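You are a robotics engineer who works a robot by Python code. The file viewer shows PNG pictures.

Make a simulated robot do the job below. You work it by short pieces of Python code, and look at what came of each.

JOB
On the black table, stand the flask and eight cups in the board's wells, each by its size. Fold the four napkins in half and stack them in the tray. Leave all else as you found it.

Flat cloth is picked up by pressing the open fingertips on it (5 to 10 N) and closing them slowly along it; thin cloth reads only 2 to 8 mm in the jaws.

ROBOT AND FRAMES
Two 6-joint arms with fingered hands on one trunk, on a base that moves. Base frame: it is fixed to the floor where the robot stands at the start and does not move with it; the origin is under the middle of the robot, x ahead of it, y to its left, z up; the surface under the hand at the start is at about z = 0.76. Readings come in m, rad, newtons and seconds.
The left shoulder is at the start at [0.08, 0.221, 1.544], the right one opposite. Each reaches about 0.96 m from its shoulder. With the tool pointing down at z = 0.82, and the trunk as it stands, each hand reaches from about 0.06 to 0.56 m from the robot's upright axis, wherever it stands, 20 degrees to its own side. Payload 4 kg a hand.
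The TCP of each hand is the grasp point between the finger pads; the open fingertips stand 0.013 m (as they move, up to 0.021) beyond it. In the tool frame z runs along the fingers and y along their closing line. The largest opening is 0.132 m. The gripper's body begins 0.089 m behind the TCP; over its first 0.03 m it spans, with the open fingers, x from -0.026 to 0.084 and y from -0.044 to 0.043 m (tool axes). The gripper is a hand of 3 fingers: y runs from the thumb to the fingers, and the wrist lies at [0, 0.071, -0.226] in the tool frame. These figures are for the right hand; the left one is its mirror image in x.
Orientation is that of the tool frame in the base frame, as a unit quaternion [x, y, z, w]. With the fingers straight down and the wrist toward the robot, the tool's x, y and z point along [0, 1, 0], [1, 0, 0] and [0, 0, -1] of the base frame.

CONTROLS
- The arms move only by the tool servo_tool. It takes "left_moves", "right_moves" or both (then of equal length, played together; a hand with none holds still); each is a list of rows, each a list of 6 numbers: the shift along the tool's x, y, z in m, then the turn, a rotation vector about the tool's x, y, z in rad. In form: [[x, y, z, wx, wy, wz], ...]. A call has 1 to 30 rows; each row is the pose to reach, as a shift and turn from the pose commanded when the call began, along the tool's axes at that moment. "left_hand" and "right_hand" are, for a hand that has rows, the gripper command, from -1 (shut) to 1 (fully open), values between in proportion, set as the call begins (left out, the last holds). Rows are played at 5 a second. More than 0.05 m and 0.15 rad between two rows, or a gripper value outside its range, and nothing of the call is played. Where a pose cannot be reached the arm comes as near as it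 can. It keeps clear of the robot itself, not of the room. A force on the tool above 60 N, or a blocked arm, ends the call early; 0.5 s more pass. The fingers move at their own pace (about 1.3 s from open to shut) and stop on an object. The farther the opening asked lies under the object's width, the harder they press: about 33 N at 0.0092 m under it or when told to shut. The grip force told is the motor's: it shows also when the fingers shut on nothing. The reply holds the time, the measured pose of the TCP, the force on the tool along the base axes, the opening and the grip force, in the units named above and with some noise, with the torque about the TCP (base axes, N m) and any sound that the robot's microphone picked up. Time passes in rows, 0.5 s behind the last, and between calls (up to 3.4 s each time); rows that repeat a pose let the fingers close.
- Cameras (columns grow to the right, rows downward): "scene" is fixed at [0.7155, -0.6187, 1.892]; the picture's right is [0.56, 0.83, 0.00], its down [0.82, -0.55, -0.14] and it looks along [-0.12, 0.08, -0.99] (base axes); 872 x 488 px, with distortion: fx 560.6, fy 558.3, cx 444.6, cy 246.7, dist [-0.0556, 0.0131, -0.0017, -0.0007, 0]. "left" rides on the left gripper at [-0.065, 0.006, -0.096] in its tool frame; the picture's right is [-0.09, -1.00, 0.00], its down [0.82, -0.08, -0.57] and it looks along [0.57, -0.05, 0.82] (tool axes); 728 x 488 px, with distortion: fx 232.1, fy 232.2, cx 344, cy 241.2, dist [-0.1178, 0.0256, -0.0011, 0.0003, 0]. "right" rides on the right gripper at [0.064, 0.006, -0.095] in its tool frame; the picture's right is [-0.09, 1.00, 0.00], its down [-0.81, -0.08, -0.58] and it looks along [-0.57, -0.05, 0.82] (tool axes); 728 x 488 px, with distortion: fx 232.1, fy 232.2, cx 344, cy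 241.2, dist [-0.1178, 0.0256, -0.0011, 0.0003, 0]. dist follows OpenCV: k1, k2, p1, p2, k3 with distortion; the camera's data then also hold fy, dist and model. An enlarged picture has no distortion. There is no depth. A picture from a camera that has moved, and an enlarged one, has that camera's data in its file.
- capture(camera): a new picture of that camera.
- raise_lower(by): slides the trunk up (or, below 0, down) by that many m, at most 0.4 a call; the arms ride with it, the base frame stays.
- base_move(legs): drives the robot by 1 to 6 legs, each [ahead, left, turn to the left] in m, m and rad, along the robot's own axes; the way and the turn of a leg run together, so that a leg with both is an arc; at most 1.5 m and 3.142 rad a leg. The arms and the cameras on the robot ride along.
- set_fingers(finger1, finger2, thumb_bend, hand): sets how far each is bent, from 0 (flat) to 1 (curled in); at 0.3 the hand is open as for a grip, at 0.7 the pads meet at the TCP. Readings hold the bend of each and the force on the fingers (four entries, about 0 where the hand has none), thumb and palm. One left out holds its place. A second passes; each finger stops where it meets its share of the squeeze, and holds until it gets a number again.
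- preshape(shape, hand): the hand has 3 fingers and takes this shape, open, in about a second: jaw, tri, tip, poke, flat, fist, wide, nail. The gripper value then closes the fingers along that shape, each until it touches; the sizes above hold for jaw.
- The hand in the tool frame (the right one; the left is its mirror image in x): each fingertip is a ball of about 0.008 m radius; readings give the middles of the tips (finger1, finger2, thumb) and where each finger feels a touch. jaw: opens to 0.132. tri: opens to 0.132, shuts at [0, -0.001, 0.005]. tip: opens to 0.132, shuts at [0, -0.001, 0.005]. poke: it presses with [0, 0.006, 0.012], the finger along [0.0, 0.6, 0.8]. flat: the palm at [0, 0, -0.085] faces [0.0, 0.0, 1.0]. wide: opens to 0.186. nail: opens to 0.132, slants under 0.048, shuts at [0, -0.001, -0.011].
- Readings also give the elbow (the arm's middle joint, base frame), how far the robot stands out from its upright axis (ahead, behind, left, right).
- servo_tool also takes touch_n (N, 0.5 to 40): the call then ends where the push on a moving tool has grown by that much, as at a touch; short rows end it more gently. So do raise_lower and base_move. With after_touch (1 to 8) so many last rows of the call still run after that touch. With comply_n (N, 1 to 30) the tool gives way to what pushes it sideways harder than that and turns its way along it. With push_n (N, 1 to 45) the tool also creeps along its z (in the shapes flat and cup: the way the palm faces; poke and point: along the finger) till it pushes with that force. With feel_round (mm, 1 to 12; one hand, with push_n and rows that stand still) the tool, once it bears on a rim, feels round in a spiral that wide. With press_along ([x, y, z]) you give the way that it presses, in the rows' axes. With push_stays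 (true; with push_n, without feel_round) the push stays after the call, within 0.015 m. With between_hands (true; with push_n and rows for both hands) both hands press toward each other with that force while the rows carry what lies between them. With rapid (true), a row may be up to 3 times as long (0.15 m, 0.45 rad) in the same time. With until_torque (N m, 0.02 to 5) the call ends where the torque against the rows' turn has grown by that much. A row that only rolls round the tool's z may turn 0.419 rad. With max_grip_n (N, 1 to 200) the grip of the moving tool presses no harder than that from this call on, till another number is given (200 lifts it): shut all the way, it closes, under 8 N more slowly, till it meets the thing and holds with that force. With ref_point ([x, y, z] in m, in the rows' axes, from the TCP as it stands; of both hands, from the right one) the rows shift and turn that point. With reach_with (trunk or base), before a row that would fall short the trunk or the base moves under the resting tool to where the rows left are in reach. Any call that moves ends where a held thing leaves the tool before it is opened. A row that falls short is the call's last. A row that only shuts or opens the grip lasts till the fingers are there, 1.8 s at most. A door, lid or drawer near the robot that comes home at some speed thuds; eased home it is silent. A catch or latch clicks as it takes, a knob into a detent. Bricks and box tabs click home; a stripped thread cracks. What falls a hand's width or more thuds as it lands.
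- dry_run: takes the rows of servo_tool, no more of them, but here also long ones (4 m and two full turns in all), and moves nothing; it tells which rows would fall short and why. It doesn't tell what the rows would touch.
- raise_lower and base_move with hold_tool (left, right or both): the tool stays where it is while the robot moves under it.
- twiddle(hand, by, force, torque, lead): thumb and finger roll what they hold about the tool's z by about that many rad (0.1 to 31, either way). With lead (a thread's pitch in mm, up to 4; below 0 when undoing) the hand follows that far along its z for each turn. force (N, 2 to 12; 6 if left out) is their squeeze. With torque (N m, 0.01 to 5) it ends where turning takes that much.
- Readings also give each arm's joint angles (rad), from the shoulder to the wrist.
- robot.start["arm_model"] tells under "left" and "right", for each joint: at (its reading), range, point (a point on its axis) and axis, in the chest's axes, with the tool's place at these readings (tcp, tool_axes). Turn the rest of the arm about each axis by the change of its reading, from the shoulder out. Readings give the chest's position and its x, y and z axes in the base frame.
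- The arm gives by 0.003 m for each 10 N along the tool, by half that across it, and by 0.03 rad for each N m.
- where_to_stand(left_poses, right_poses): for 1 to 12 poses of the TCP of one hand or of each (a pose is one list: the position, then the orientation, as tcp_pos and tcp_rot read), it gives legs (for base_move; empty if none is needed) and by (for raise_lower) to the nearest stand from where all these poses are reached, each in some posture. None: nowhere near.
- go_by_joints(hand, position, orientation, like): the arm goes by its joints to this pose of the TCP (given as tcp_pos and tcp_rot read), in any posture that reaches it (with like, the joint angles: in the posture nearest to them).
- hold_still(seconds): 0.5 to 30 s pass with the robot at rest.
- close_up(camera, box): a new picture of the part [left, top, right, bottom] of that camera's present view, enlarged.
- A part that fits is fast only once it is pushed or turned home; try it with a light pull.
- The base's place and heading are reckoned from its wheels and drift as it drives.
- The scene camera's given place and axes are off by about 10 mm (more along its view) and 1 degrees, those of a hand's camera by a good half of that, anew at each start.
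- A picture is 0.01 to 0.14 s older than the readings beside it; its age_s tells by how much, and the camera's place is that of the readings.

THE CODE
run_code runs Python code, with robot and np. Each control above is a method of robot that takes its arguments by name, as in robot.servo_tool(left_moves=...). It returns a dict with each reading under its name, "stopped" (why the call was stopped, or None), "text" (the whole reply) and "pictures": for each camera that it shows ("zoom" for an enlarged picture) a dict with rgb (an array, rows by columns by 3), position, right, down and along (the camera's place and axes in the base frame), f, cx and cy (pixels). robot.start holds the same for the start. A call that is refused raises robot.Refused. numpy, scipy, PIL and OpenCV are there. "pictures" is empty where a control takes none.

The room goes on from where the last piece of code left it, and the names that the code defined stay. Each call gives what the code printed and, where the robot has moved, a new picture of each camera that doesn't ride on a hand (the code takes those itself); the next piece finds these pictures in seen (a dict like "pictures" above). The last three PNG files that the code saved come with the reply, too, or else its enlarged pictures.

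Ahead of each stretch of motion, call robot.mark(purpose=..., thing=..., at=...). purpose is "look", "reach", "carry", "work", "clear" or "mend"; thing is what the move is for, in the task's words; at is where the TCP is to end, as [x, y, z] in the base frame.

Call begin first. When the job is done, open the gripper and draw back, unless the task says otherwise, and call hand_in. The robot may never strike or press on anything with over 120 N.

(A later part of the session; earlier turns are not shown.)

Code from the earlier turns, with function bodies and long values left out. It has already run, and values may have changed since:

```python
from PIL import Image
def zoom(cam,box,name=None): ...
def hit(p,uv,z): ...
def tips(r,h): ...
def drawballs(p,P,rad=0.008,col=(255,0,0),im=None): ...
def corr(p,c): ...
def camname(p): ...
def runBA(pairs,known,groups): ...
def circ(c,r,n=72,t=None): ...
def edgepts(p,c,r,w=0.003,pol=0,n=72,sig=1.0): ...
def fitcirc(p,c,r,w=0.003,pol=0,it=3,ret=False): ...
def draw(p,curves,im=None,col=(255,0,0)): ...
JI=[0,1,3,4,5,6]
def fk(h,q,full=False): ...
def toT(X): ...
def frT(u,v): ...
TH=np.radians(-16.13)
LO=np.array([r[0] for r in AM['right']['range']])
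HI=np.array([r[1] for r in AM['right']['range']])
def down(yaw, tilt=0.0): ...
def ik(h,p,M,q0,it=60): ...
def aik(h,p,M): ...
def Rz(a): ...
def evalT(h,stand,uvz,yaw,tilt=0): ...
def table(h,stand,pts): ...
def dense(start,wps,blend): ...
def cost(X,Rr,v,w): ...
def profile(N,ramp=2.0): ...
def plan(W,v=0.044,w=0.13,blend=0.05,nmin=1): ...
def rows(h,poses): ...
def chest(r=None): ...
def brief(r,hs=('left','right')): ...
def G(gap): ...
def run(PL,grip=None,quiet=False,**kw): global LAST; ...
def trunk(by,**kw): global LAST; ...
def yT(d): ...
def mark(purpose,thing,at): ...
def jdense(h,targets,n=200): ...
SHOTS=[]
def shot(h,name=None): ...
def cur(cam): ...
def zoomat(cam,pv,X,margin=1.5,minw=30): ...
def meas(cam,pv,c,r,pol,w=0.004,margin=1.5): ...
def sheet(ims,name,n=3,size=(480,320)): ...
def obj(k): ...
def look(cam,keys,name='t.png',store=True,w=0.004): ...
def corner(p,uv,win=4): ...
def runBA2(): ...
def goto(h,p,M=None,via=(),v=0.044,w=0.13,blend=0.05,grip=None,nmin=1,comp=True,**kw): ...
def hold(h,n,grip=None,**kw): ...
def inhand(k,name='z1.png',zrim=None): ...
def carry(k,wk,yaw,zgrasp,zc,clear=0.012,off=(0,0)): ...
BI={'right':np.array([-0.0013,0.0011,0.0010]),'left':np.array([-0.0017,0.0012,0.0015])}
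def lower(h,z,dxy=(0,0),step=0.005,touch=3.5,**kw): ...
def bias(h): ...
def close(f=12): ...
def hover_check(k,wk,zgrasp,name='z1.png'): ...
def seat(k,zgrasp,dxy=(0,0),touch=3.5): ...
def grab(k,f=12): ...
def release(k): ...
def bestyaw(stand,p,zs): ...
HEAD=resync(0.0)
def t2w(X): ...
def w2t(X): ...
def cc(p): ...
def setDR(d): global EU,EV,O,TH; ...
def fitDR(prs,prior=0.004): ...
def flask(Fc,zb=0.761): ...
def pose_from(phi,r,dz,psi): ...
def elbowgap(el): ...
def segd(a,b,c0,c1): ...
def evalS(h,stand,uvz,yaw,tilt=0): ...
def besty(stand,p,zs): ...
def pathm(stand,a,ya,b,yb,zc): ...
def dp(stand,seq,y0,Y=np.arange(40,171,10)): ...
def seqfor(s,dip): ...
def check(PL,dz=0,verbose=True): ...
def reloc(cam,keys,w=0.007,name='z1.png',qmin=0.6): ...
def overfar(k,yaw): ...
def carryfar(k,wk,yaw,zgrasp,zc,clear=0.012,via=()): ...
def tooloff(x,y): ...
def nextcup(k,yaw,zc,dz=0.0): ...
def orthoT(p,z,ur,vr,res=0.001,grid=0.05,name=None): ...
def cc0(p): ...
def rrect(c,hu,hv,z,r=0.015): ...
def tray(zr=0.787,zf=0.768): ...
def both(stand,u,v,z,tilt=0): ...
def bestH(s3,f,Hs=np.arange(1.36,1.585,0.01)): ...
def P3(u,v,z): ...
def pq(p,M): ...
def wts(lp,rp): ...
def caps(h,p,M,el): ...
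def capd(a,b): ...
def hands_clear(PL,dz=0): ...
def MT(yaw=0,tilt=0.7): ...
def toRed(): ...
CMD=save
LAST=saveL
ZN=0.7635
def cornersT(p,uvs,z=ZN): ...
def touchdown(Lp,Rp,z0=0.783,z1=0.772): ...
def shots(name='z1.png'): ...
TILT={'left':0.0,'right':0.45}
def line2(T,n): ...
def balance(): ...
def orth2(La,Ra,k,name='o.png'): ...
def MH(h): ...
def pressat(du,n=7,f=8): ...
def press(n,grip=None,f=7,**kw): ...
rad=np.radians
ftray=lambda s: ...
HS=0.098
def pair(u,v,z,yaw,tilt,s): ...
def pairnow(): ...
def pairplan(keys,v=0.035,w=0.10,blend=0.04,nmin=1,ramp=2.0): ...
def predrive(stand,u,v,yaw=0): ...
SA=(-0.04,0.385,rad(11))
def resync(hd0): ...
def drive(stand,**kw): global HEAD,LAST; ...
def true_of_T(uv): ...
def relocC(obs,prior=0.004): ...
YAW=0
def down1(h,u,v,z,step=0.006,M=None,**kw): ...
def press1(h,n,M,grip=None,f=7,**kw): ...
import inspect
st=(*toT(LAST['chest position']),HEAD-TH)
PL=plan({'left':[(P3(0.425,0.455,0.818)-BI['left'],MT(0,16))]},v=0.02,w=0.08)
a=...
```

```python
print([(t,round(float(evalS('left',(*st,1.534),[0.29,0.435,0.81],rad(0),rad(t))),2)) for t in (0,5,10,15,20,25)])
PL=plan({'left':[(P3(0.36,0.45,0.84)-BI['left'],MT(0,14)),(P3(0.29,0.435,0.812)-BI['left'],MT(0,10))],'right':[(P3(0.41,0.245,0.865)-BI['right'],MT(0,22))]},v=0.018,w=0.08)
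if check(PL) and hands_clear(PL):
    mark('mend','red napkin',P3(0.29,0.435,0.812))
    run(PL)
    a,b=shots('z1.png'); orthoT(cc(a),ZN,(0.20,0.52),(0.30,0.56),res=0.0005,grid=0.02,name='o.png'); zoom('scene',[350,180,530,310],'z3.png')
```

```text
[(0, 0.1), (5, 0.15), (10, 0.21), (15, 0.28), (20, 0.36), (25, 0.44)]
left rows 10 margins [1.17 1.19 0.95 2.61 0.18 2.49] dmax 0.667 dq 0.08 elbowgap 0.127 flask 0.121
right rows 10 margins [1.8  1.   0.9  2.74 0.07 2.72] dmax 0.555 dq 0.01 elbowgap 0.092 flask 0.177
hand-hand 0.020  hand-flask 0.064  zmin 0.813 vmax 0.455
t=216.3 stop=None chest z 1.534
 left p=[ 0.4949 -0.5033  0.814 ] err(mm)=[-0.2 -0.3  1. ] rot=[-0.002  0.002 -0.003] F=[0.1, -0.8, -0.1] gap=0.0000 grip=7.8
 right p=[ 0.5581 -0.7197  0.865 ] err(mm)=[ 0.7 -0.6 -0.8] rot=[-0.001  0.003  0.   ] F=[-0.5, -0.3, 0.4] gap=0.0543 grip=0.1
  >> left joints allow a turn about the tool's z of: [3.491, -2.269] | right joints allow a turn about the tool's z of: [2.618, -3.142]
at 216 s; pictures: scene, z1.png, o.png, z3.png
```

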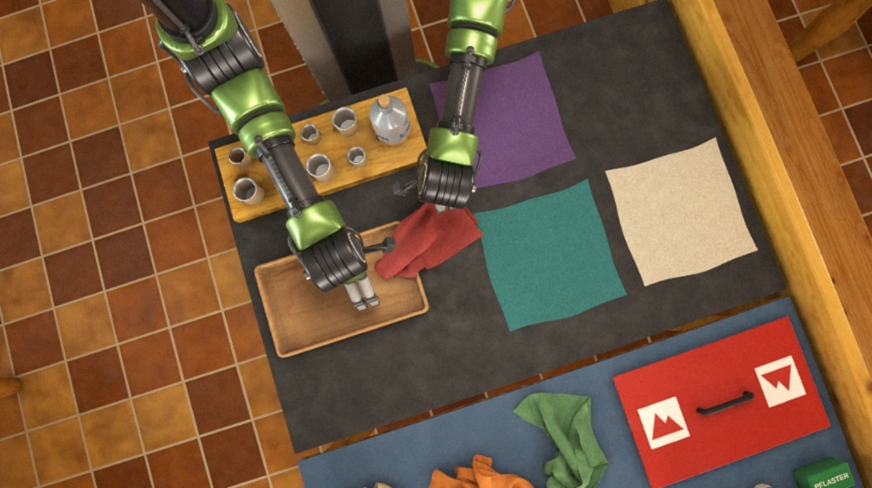

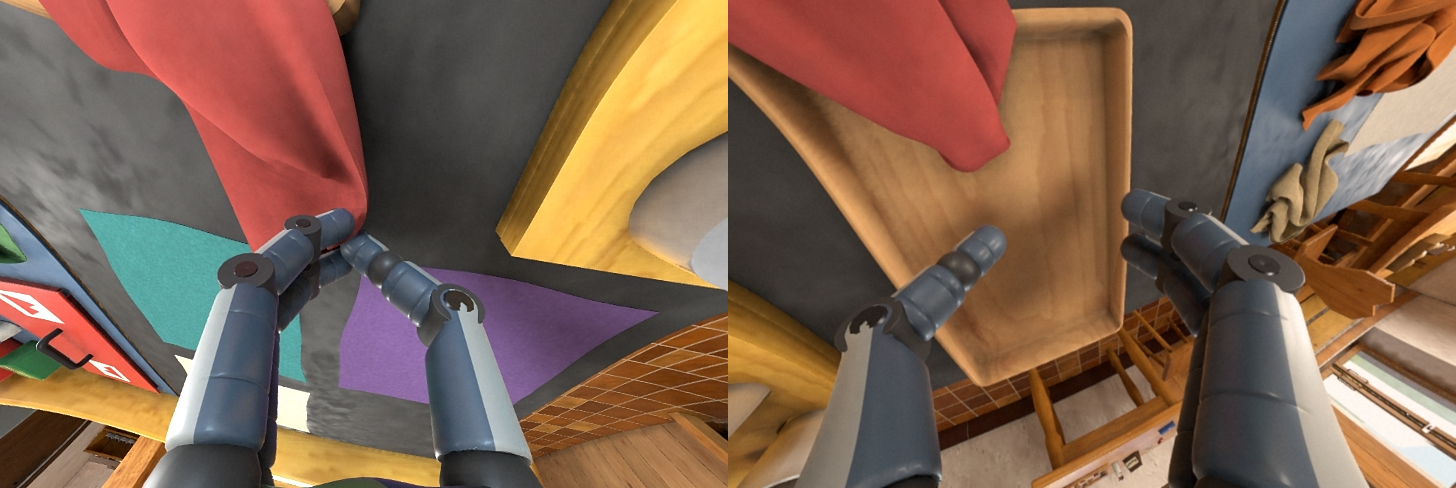

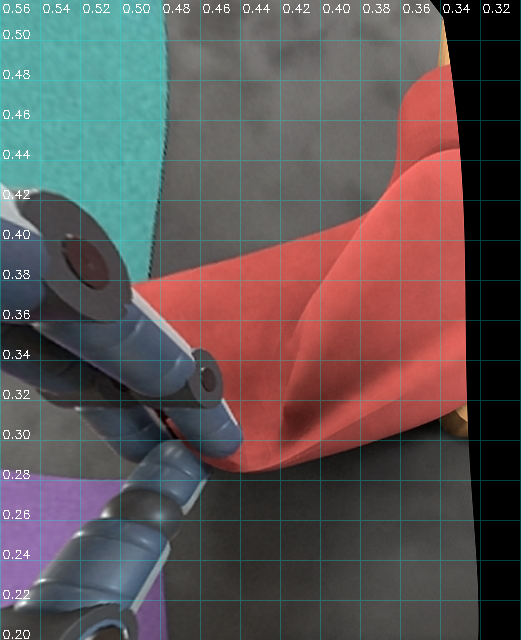

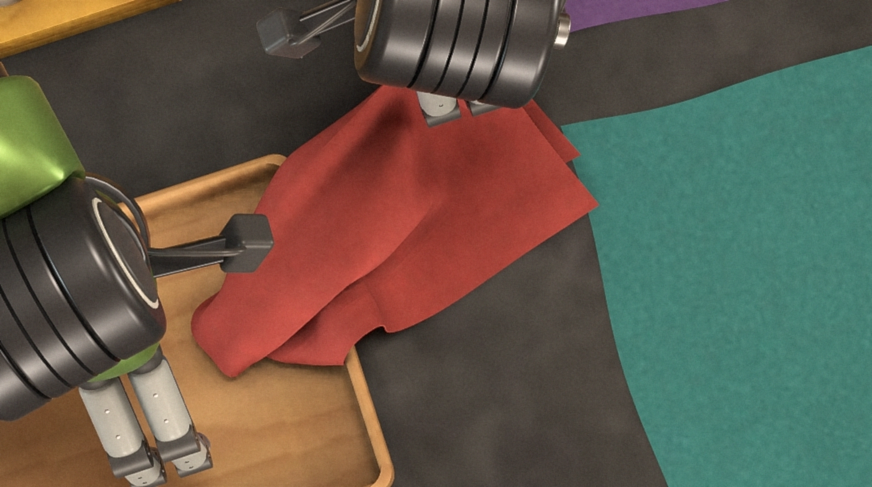

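```python
zr=zoom('right',[120,20,360,200],'z1.png'); zr['cam']='right'
zs=zoom('scene',[365,225,455,295],'z2.png')
zl=zoom('left',[20,0,400,255],'z3.png'); zl['cam']='left'
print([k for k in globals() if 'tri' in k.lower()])
```

```text
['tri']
at 216 s; pictures: z1.png, z2.png, z3.png
```

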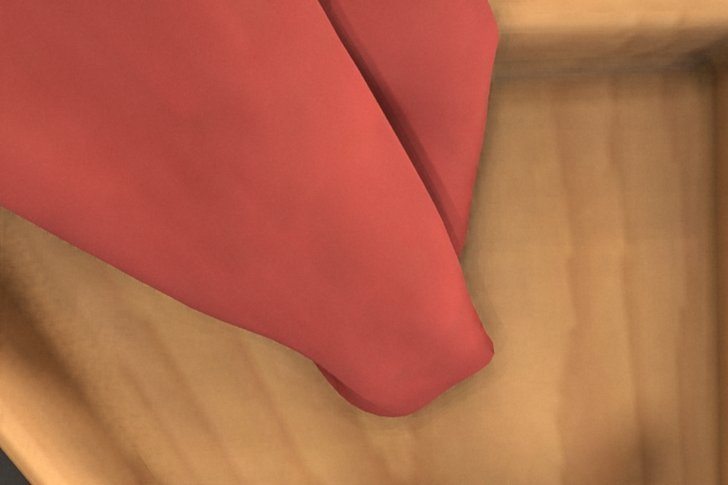

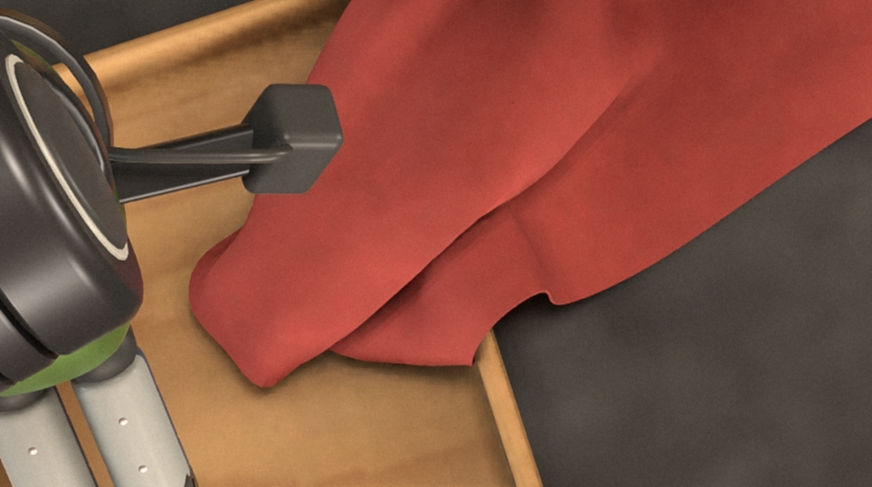

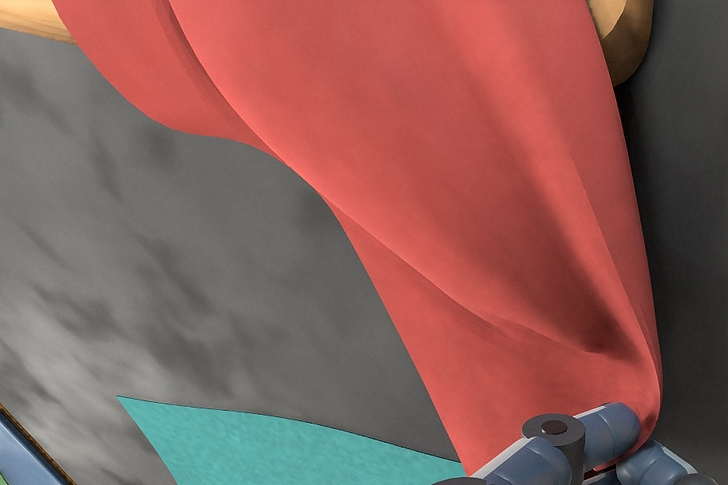

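```python
def mont(idx,name,nc=2):
    ims=[SHOTS[i]['rgb'] for i in idx]
    while len(ims)%nc: ims.append(np.zeros_like(ims[0]))
    Image.fromarray(np.vstack([np.hstack(ims[i:i+nc]) for i in range(0,len(ims),nc)])).save(name)
mont([36,37,38,39],'z1.png'); mont([40,41,43,45],'z2.png'); mont([24,25,26,27],'z3.png')
```

```text
at 216 s; pictures: z1.png, z2.png, z3.png
```

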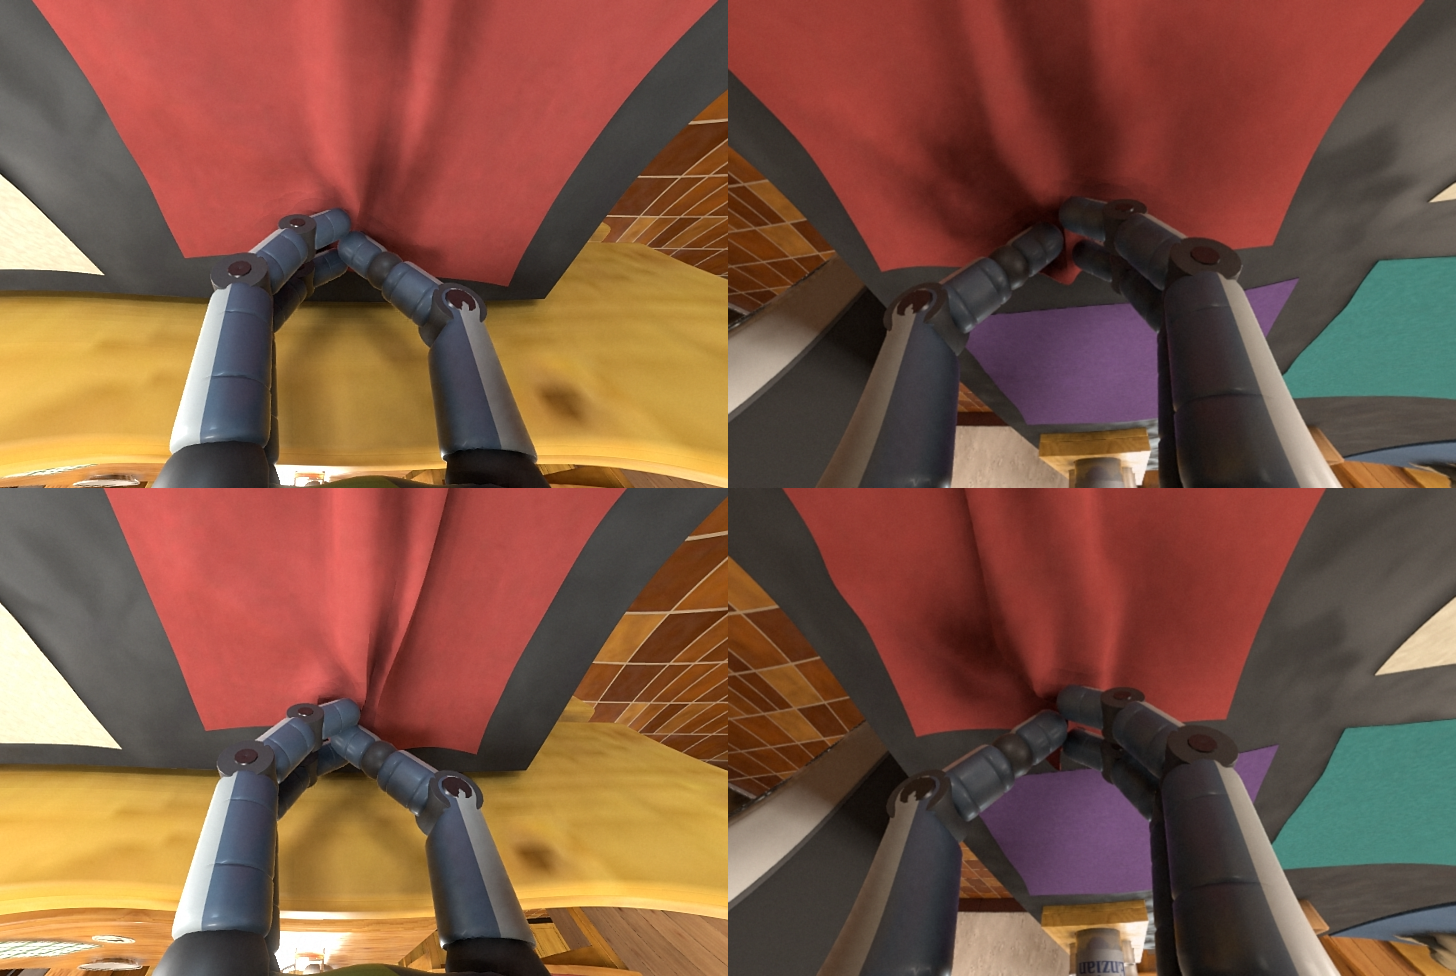

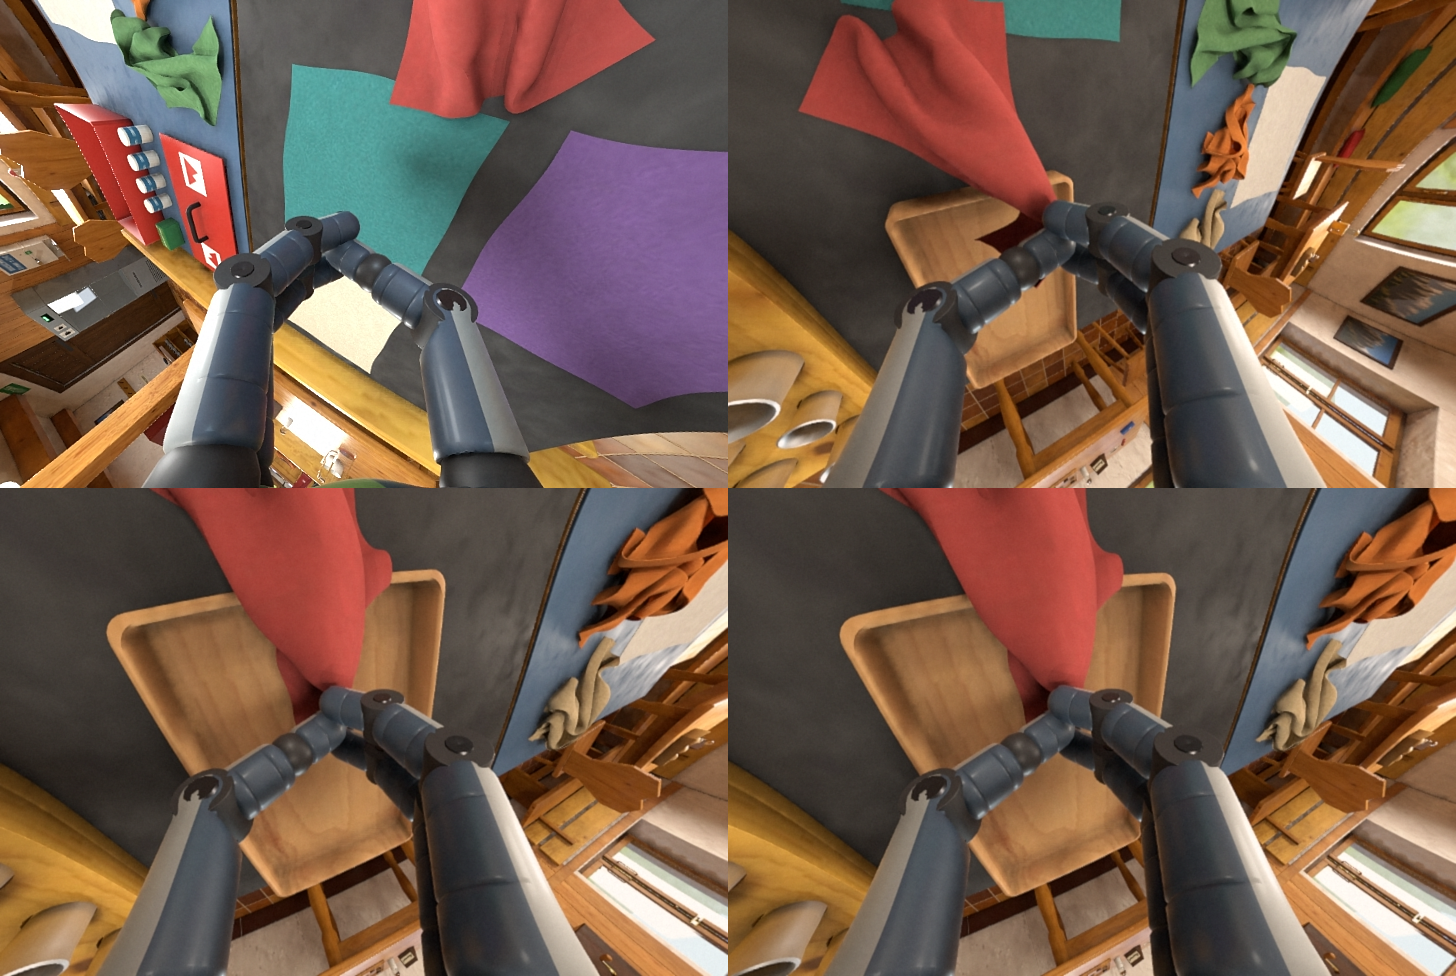

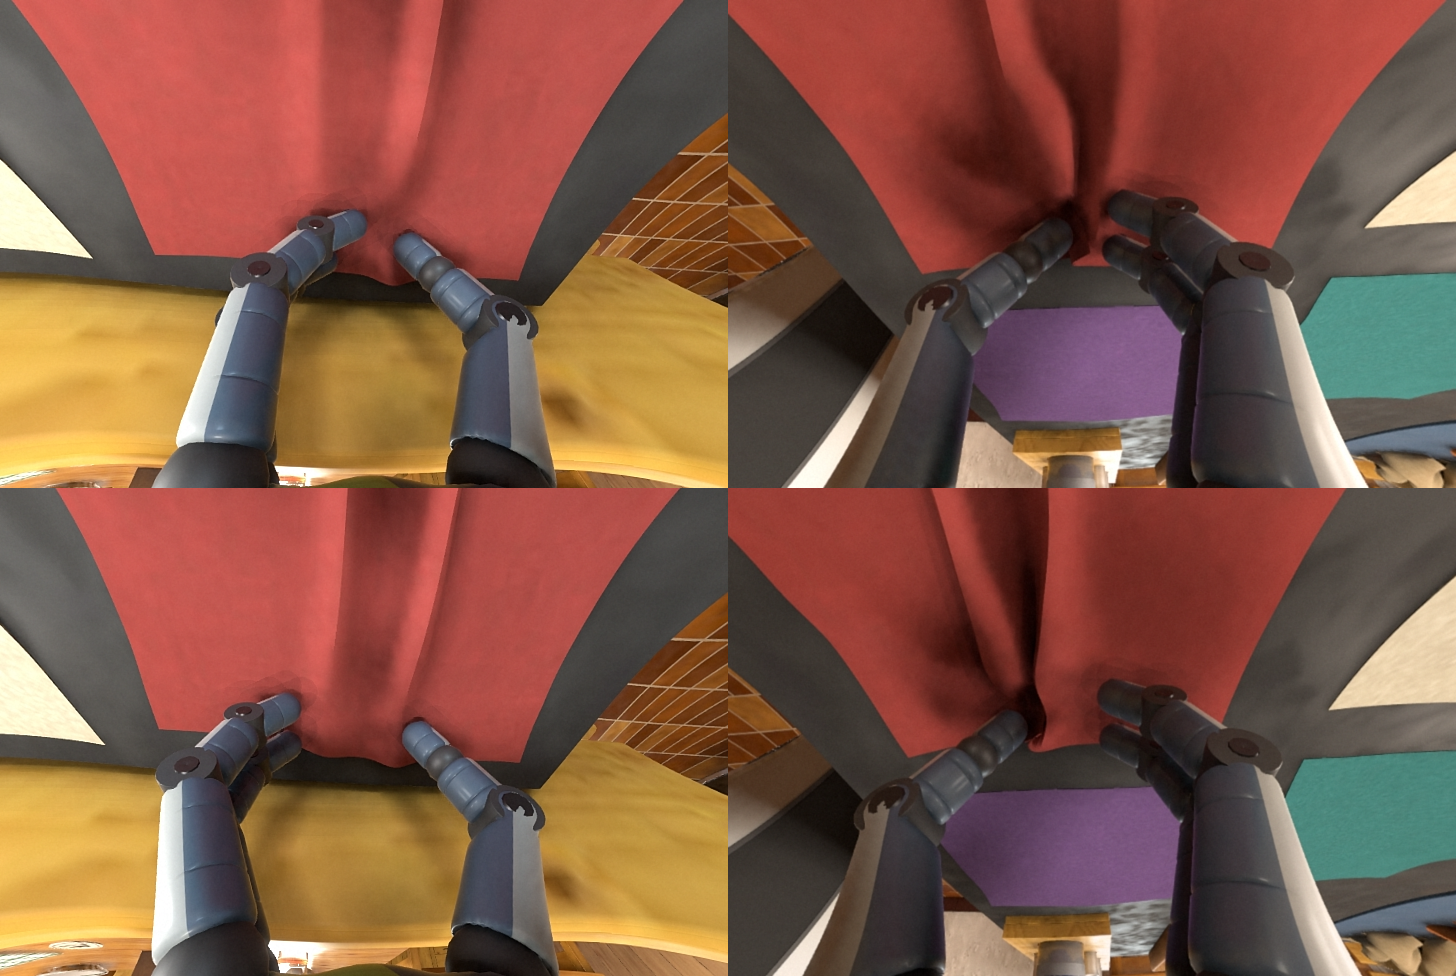

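```python
PL=plan({'left':[(P3(0.30,0.485,0.875)-BI['left'],MT(8,18)),(P3(0.325,0.615,0.885)-BI['left'],MT(8,20))],'right':[(P3(0.375,0.355,0.87)-BI['right'],MT(5,18))]},v=0.016,w=0.08)
if check(PL) and hands_clear(PL):
    mark('mend','red napkin',P3(0.325,0.615,0.885))
    run(PL)
    a,b=shots('z1.png'); zoom('scene',[380,170,560,300],'z3.png')
```

```text
left rows 15 margins [1.17 1.   0.84 2.61 0.08 2.44] dmax 0.612 dq 0.07 elbowgap 0.099 flask 0.123
right rows 15 margins [1.55 1.   0.9  2.7  0.12 2.55] dmax 0.547 dq 0.03 elbowgap 0.092 flask 0.157
hand-hand 0.066  hand-flask 0.065  zmin 0.817 vmax 0.615
t=220.2 stop=None chest z 1.534
 left p=[ 0.5787 -0.3395  0.8869] err(mm)=[-0.2  0.4  0.9] rot=[ 0.001  0.003 -0.002] F=[-0.7, -0.9, -0.7] gap=0.0000 grip=7.2
 right p=[ 0.5549 -0.6043  0.8701] err(mm)=[ 0.5 -0.6 -0.7] rot=[ 0.003 -0.    -0.002] F=[-0.4, -1.0, 0.3] gap=0.0543 grip=0.0
  >> left joints allow a turn about the tool's z of: [3.142, -2.618] | right joints allow a turn about the tool's z of: [2.269, -3.491]
at 220 s; pictures: scene, z1.png, z3.png
```

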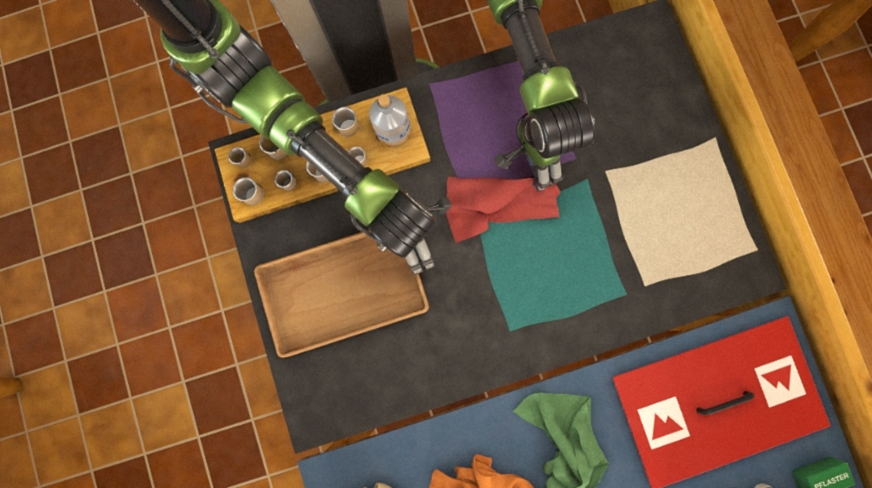

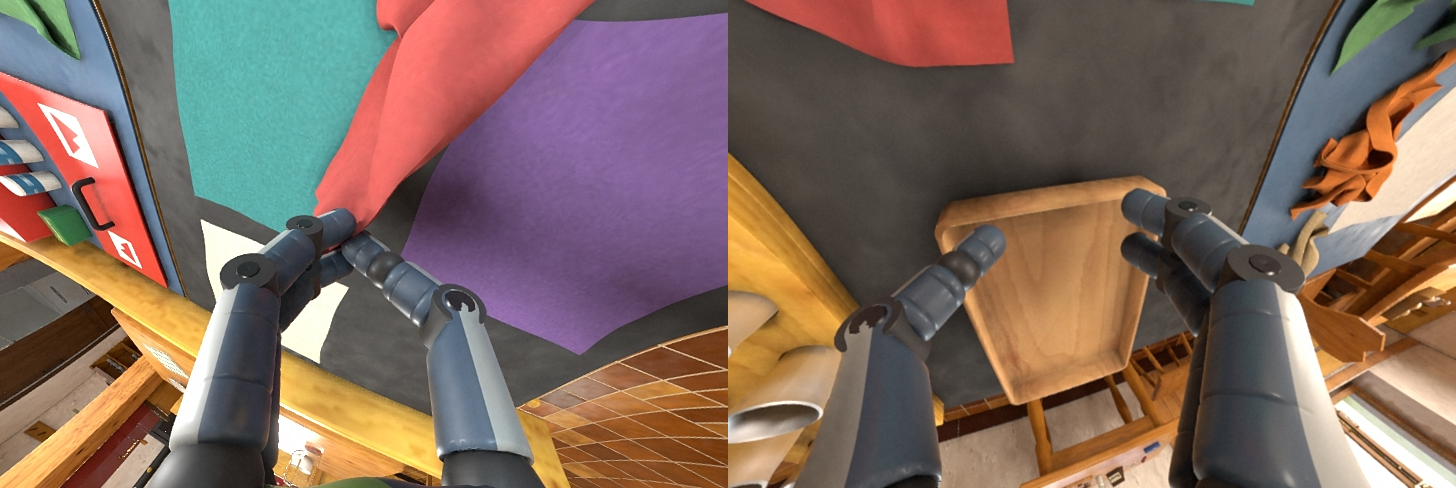

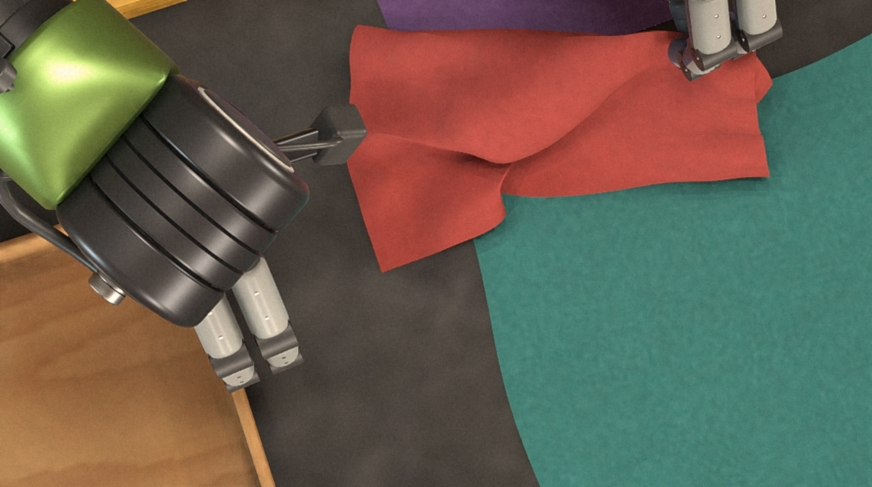

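```python
zs=zoom('scene',[432,165,522,250],'z1.png')
o=orthoT(cc(zs),0.768,(0.22,0.42),(0.38,0.60),res=0.0003,grid=0.02,name='o.png')
zr=zoom('right',[0,0,320,110],'z2.png'); zr['cam']='right'
print(cornersT(b,[(286,63)],0.764))
print(toT(hit(cc(b),np.array([(286,63),(240,66),(190,65),(150,55),(100,35),(50,15),(22,2),(278,2)],float),0.768)))
```

```text
[[0.3744 0.4326]]
[[0.3744 0.4319]
 [0.3447 0.4312]
 [0.3149 0.4332]
 [0.2946 0.4391]
 [0.2745 0.4471]
 [0.2593 0.4518]
 [0.2529 0.4539]
 [0.3734 0.4645]]
at 220 s; pictures: z1.png, o.png, z2.png
```

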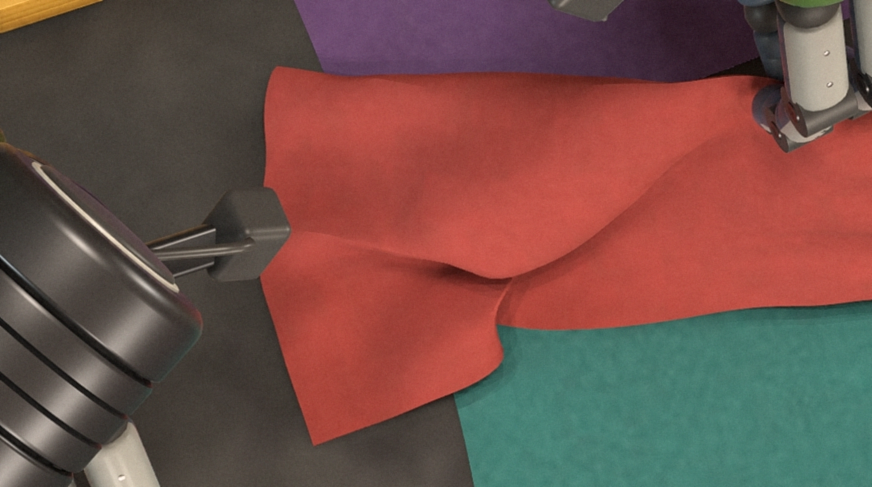

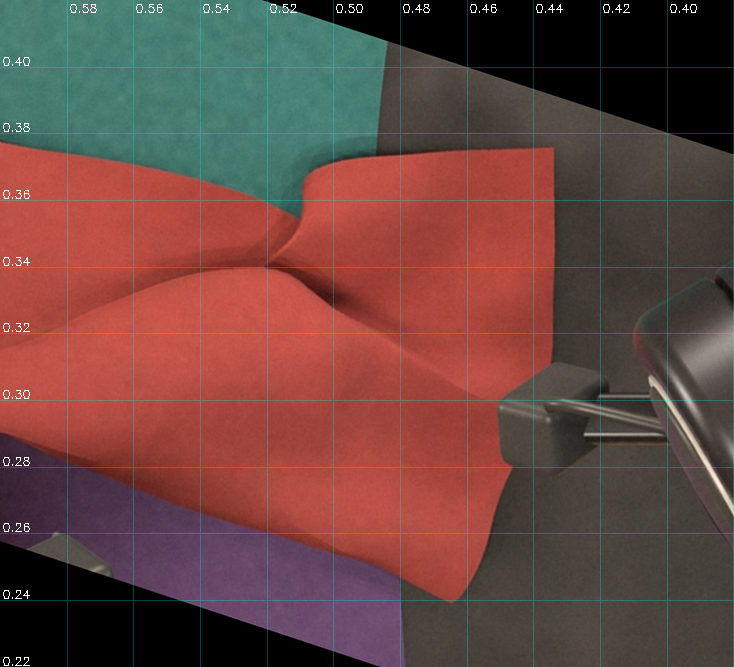

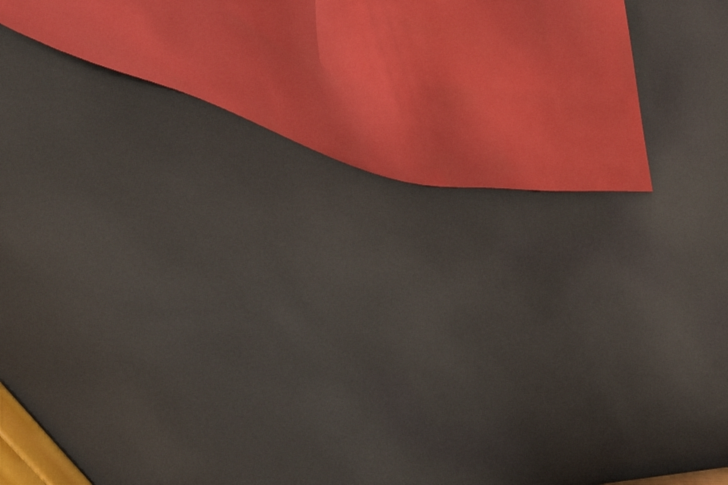

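```python
YAW=0; TILT={'left':0.25,'right':-0.25}
PL=plan({'left':[(P3(0.33,0.648,0.835)-BI['left'],MT(8,10))],'right':[(P3(0.345,0.44,0.835)-BI['right'],MT(0,5)),(P3(0.338,0.455,0.797)-BI['right'],MH('right'))]},v=0.022,w=0.08)
if check(PL) and hands_clear(PL):
    mark('mend','red napkin',P3(0.338,0.455,0.775))
    run(PL,grip={'right':G(0.038)},max_grip_n=7.5)
    a,b=shots('z1.png'); orthoT(cc(b),ZN,(0.22,0.42),(0.38,0.56),res=0.0003,grid=0.02,name='o.png')
    print(toT(tips(LAST,'right')),tips(LAST,'right')[:,2])
```

```text
left rows 8 margins [1.66 1.01 0.86 2.81 0.06 2.84] dmax 0.595 dq 0.05 elbowgap 0.101 flask 0.219
right rows 8 margins [1.39 1.07 0.95 2.44 0.11 2.33] dmax 0.668 dq 0.13 elbowgap 0.110 flask 0.142
hand-hand 0.030  hand-flask 0.119  zmin 0.798 vmax 0.648
t=222.3 stop=None chest z 1.534
 left p=[ 0.5922 -0.3101  0.8368] err(mm)=[-0.7 -0.5  0.8] rot=[ 0.001 -0.002 -0.003] F=[-0.6, -0.7, 0.0] gap=0.0000 grip=7.2
 right p=[ 0.5468 -0.4985  0.797 ] err(mm)=[ 0.  -1.2 -0.8] rot=[-0.004 -0.001 -0.001] F=[-0.2, -0.4, 0.3] gap=0.0387 grip=0.1
  >> left joints allow a turn about the tool's z of: [2.967, -2.793] | right joints allow a turn about the tool's z of: [2.269, -3.84]
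[[0.3649 0.4657]
 [0.3659 0.4421]
 [0.3102 0.4536]] [0.7917 0.7912 0.7928]
at 222 s; pictures: scene, z1.png, o.png
```

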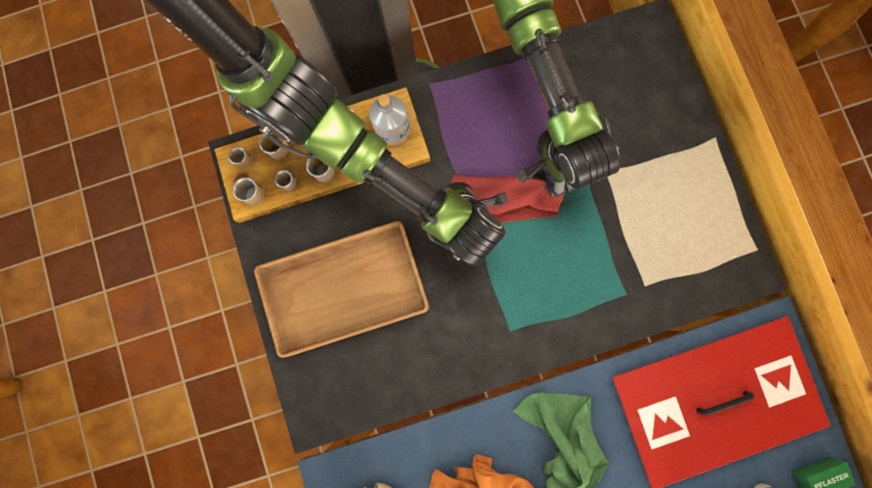

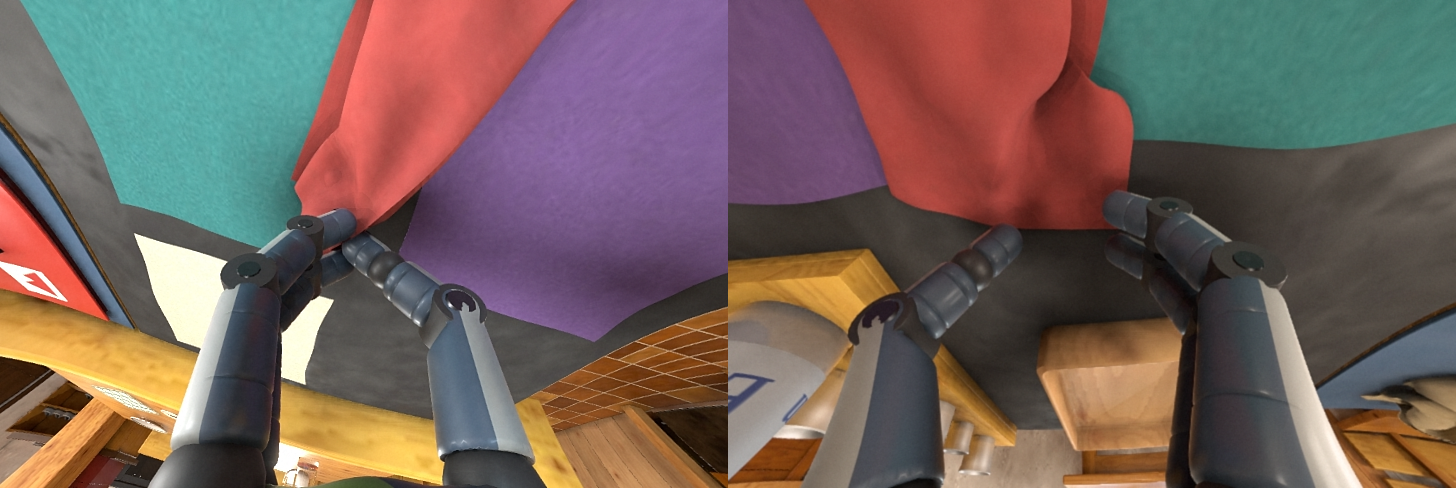

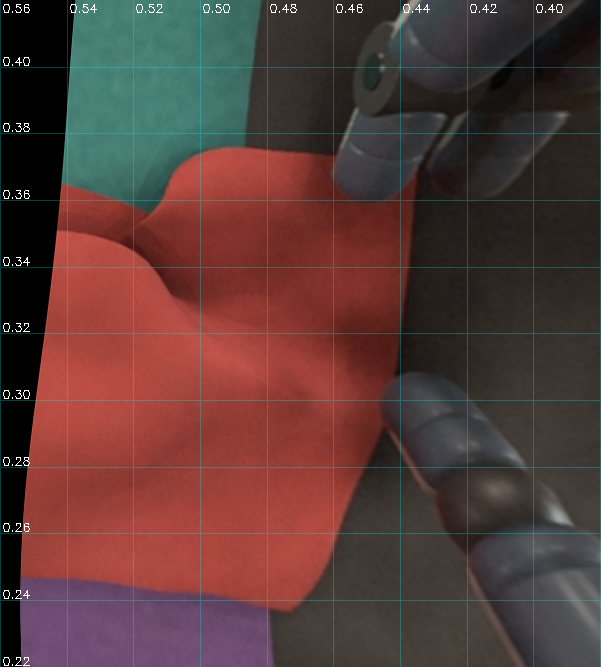

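```python
T0={h:(np.array(LAST[h+'_wrist_force']),np.array(LAST[h+'_torque'])) for h in('left','right')}
r=down1('right',0.337,0.458,0.7765,step=0.007)
r=press1('right',3,MH('right'),f=6.5)
balance(); b=shot('right','z1.png')
```

```text
right rows 3 margins [1.38 1.39 0.82 2.44 0.25 2.37] dmax 0.684 dq 0.05 elbowgap 0.184 flask 0.144
hand-hand 0.036  hand-flask 0.122  zmin 0.777 vmax 0.648
t=223.3 stop=None chest z 1.534
 right p=[ 0.5472 -0.4956  0.776 ] err(mm)=[ 0.6 -1.4 -1.3] rot=[-0.004 -0.001 -0.001] F=[-0.1, -0.5, 0.0] gap=0.0387 grip=0.0
  >> right joints allow a turn about the tool's z of: [2.269, -3.84]
t=224.2 stop=None chest z 1.534
 right p=[ 0.5472 -0.4956  0.7752] err(mm)=[0. 0. 0.] rot=[-0.004 -0.001 -0.001] F=[-0.5, -1.7, 9.1] gap=0.0391 grip=0.1
  >> right joints allow a turn about the tool's z of: [2.269, -3.84]
[[0.0116, 0.0271, 0.0052], [-0.0123, 0.0279, 0.0044], [-0.0005, -0.0276, 0.0043]]
left Fz -0.1  centre of push x 0.1425 y -0.1665  tilt 10.24 roll 0.10 z 0.8370
right Fz 8.8  centre of push x 0.0022 y 0.0046  tilt -0.14 roll -0.18 z 0.7752
at 224 s; pictures: scene, z1.png
```

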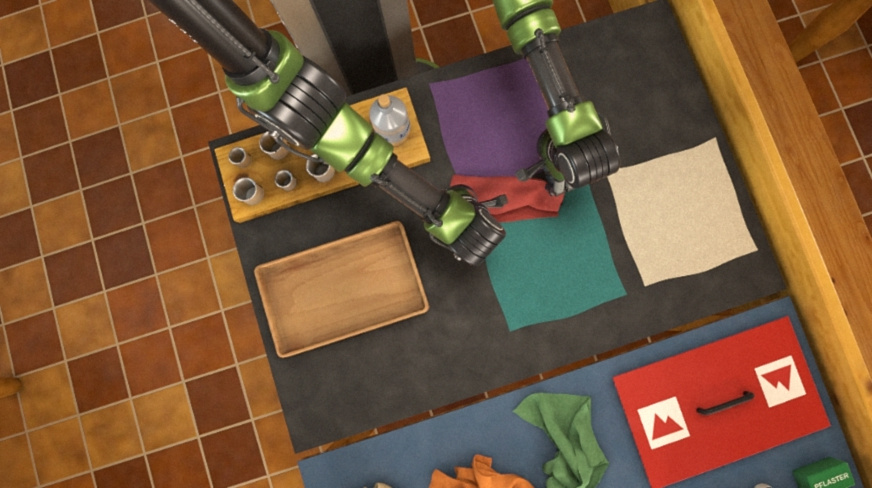

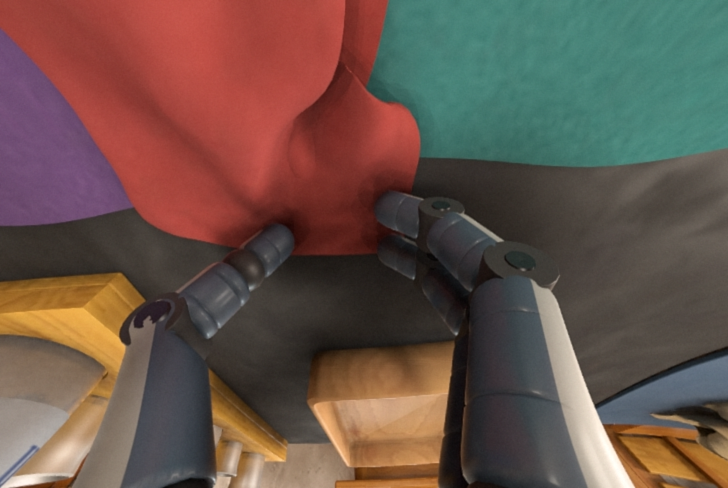

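```python
r=press1('right',16,MH('right'),grip=-1,f=6,max_grip_n=7.5)
b=shot('right'); zr=zoom('right',[230,130,460,290],'z1.png')
```

```text
t=227.7 stop=None chest z 1.534
 right p=[ 0.5461 -0.4952  0.7744] err(mm)=[0. 0. 0.] rot=[-0.002  0.003 -0.001] F=[-2.0, 1.1, 5.1] gap=0.0035 grip=7.3
  >> right joints allow a turn about the tool's z of: [2.269, -3.84]
[[0.0122, 0.0022, 0.0044], [-0.0124, 0.0025, 0.0043], [0.0002, -0.0134, 0.0031]]
at 228 s; pictures: scene, z1.png
```

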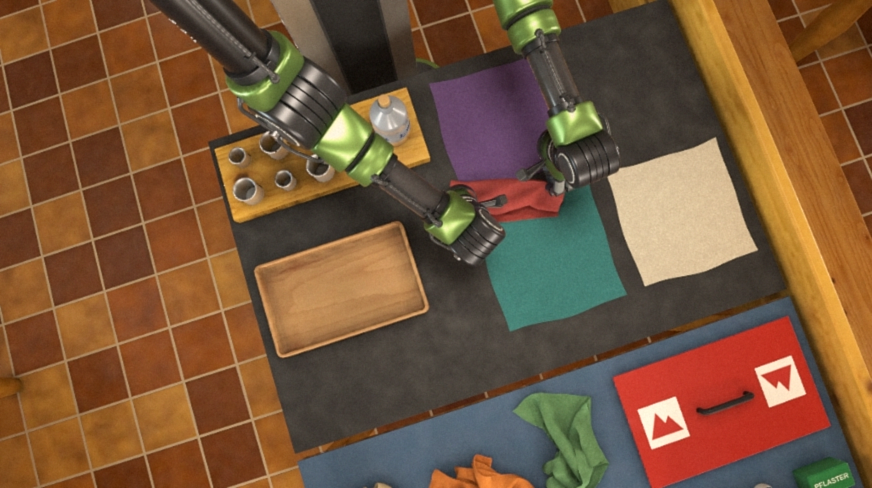

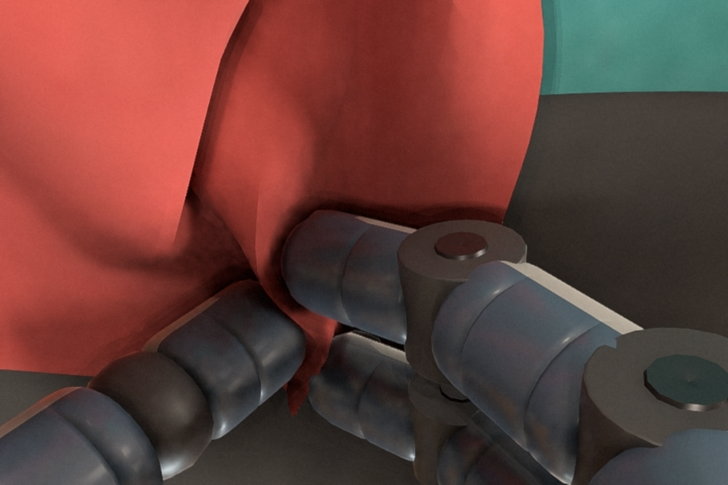

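```python
PL=plan({'right':[(CMD['right'][0]+[0,0,0.04],MT(0,4))],'left':[(P3(0.33,0.65,0.805)-BI['left'],MT(8,4))]},v=0.012,w=0.06)
if check(PL) and hands_clear(PL):
    mark('mend','red napkin',P3(0.337,0.458,0.815))
    run(PL)
    a,b=shots('z1.png'); zr=zoom('right',[230,130,460,290],'z2.png'); print(LAST['right_fingertips'])
```

```text
right rows 5 margins [1.36 1.31 0.83 2.44 0.22 2.31] dmax 0.683 dq 0.09 elbowgap 0.162 flask 0.136
left rows 5 margins [1.76 1.17 1.15 2.83 0.06 2.95] dmax 0.638 dq 0.07 elbowgap 0.143 flask 0.226
hand-hand 0.020  hand-flask 0.119  zmin 0.777 vmax 0.650
t=229.2 stop=None chest z 1.534
 right p=[ 0.5462 -0.4957  0.8128] err(mm)=[-0.4 -1.5  0.2] rot=[ 0.003 -0.001 -0.003] F=[-0.1, -0.5, -0.9] gap=0.0024 grip=7.6
 left p=[ 0.5935 -0.3081  0.8073] err(mm)=[ 0.1 -0.4  1.3] rot=[-0.005 -0.005 -0.005] F=[-0.7, 0.1, 0.0] gap=0.0000 grip=7.4
  >> left joints allow a turn about the tool's z of: [3.142, -2.967] | right joints allow a turn about the tool's z of: [2.094, -3.84]
[[0.0122, 0.0022, 0.0044], [-0.012, 0.0008, 0.0042], [0.0005, -0.0116, 0.0027]]
at 229 s; pictures: scene, z1.png, z2.png
```

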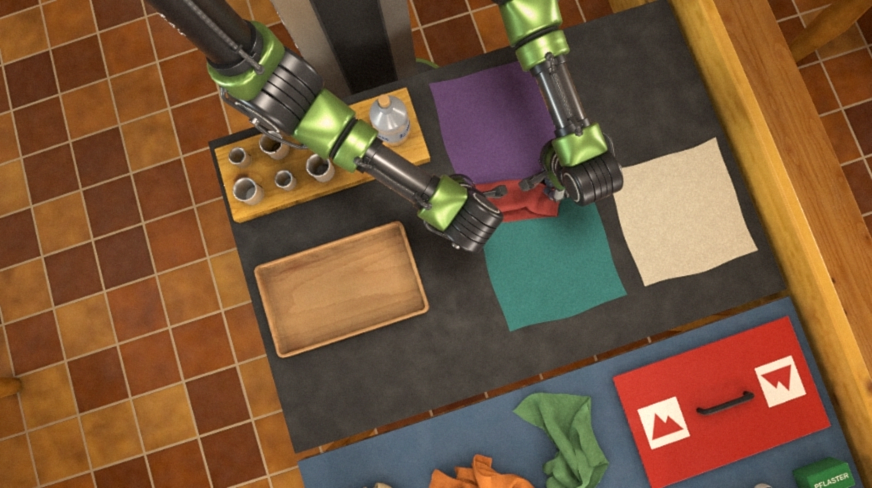

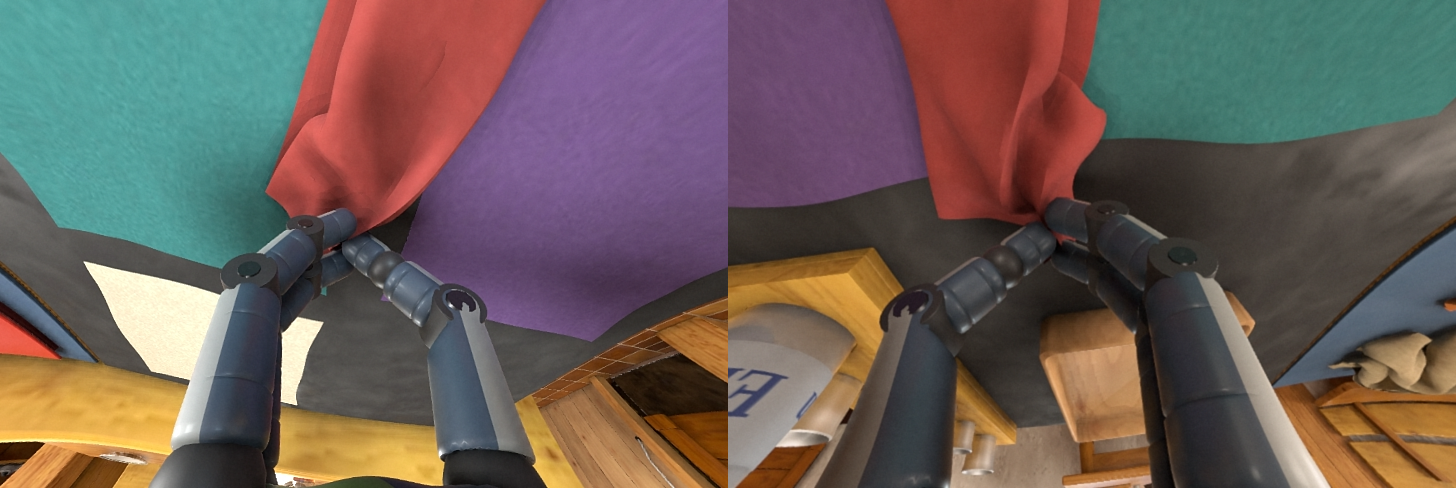

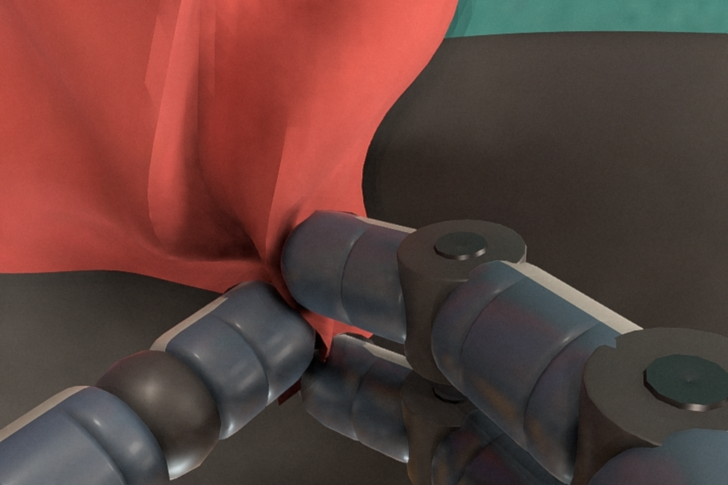

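```python
PL=plan({'right':[(P3(0.35,0.41,0.865)-BI['right'],MT(0,16)),(P3(0.362,0.245,0.855)-BI['right'],MT(0,20))],'left':[(P3(0.335,0.645,0.86)-BI['left'],MT(5,12)),(P3(0.36,0.49,0.86)-BI['left'],MT(0,11))]},v=0.017,w=0.08)
PL['left']=[CMD['left']]*2+PL['left']; PL['right']=[CMD['right']]*1+PL['right']+[PL['right'][-1]]
if check(PL) and hands_clear(PL):
    mark('mend','red napkin',P3(0.362,0.245,0.855))
    run(PL,grip={'left':G(0.04)})
    a,b=shots('z1.png'); zoom('scene',[360,160,560,300],'z3.png')
```

```text
right rows 18 margins [1.36 0.91 0.84 2.46 0.16 2.29] dmax 0.645 dq 0.10 elbowgap 0.065 flask 0.135
left rows 18 margins [1.36 1.14 1.06 2.7  0.02 2.66] dmax 0.637 dq 0.09 elbowgap 0.133 flask 0.182
hand-hand 0.021  hand-flask 0.109  zmin 0.806 vmax 0.650
t=234.3 stop=None chest z 1.534
 right p=[ 0.5108 -0.7078  0.8561] err(mm)=[-0.5 -2.1  0.3] rot=[-0.001  0.003  0.003] F=[-0.2, -0.2, 0.3] gap=0.0023 grip=7.8
 left p=[ 0.5771 -0.4707  0.8617] err(mm)=[-0.6 -1.   0.7] rot=[-0.003 -0.004  0.001] F=[-0.7, -0.1, 0.2] gap=0.0394 grip=0.0
  >> left joints allow a turn about the tool's z of: [3.316, -2.618] | right joints allow a turn about the tool's z of: [2.618, -3.142]
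at 234 s; pictures: scene, z1.png, z3.png
```

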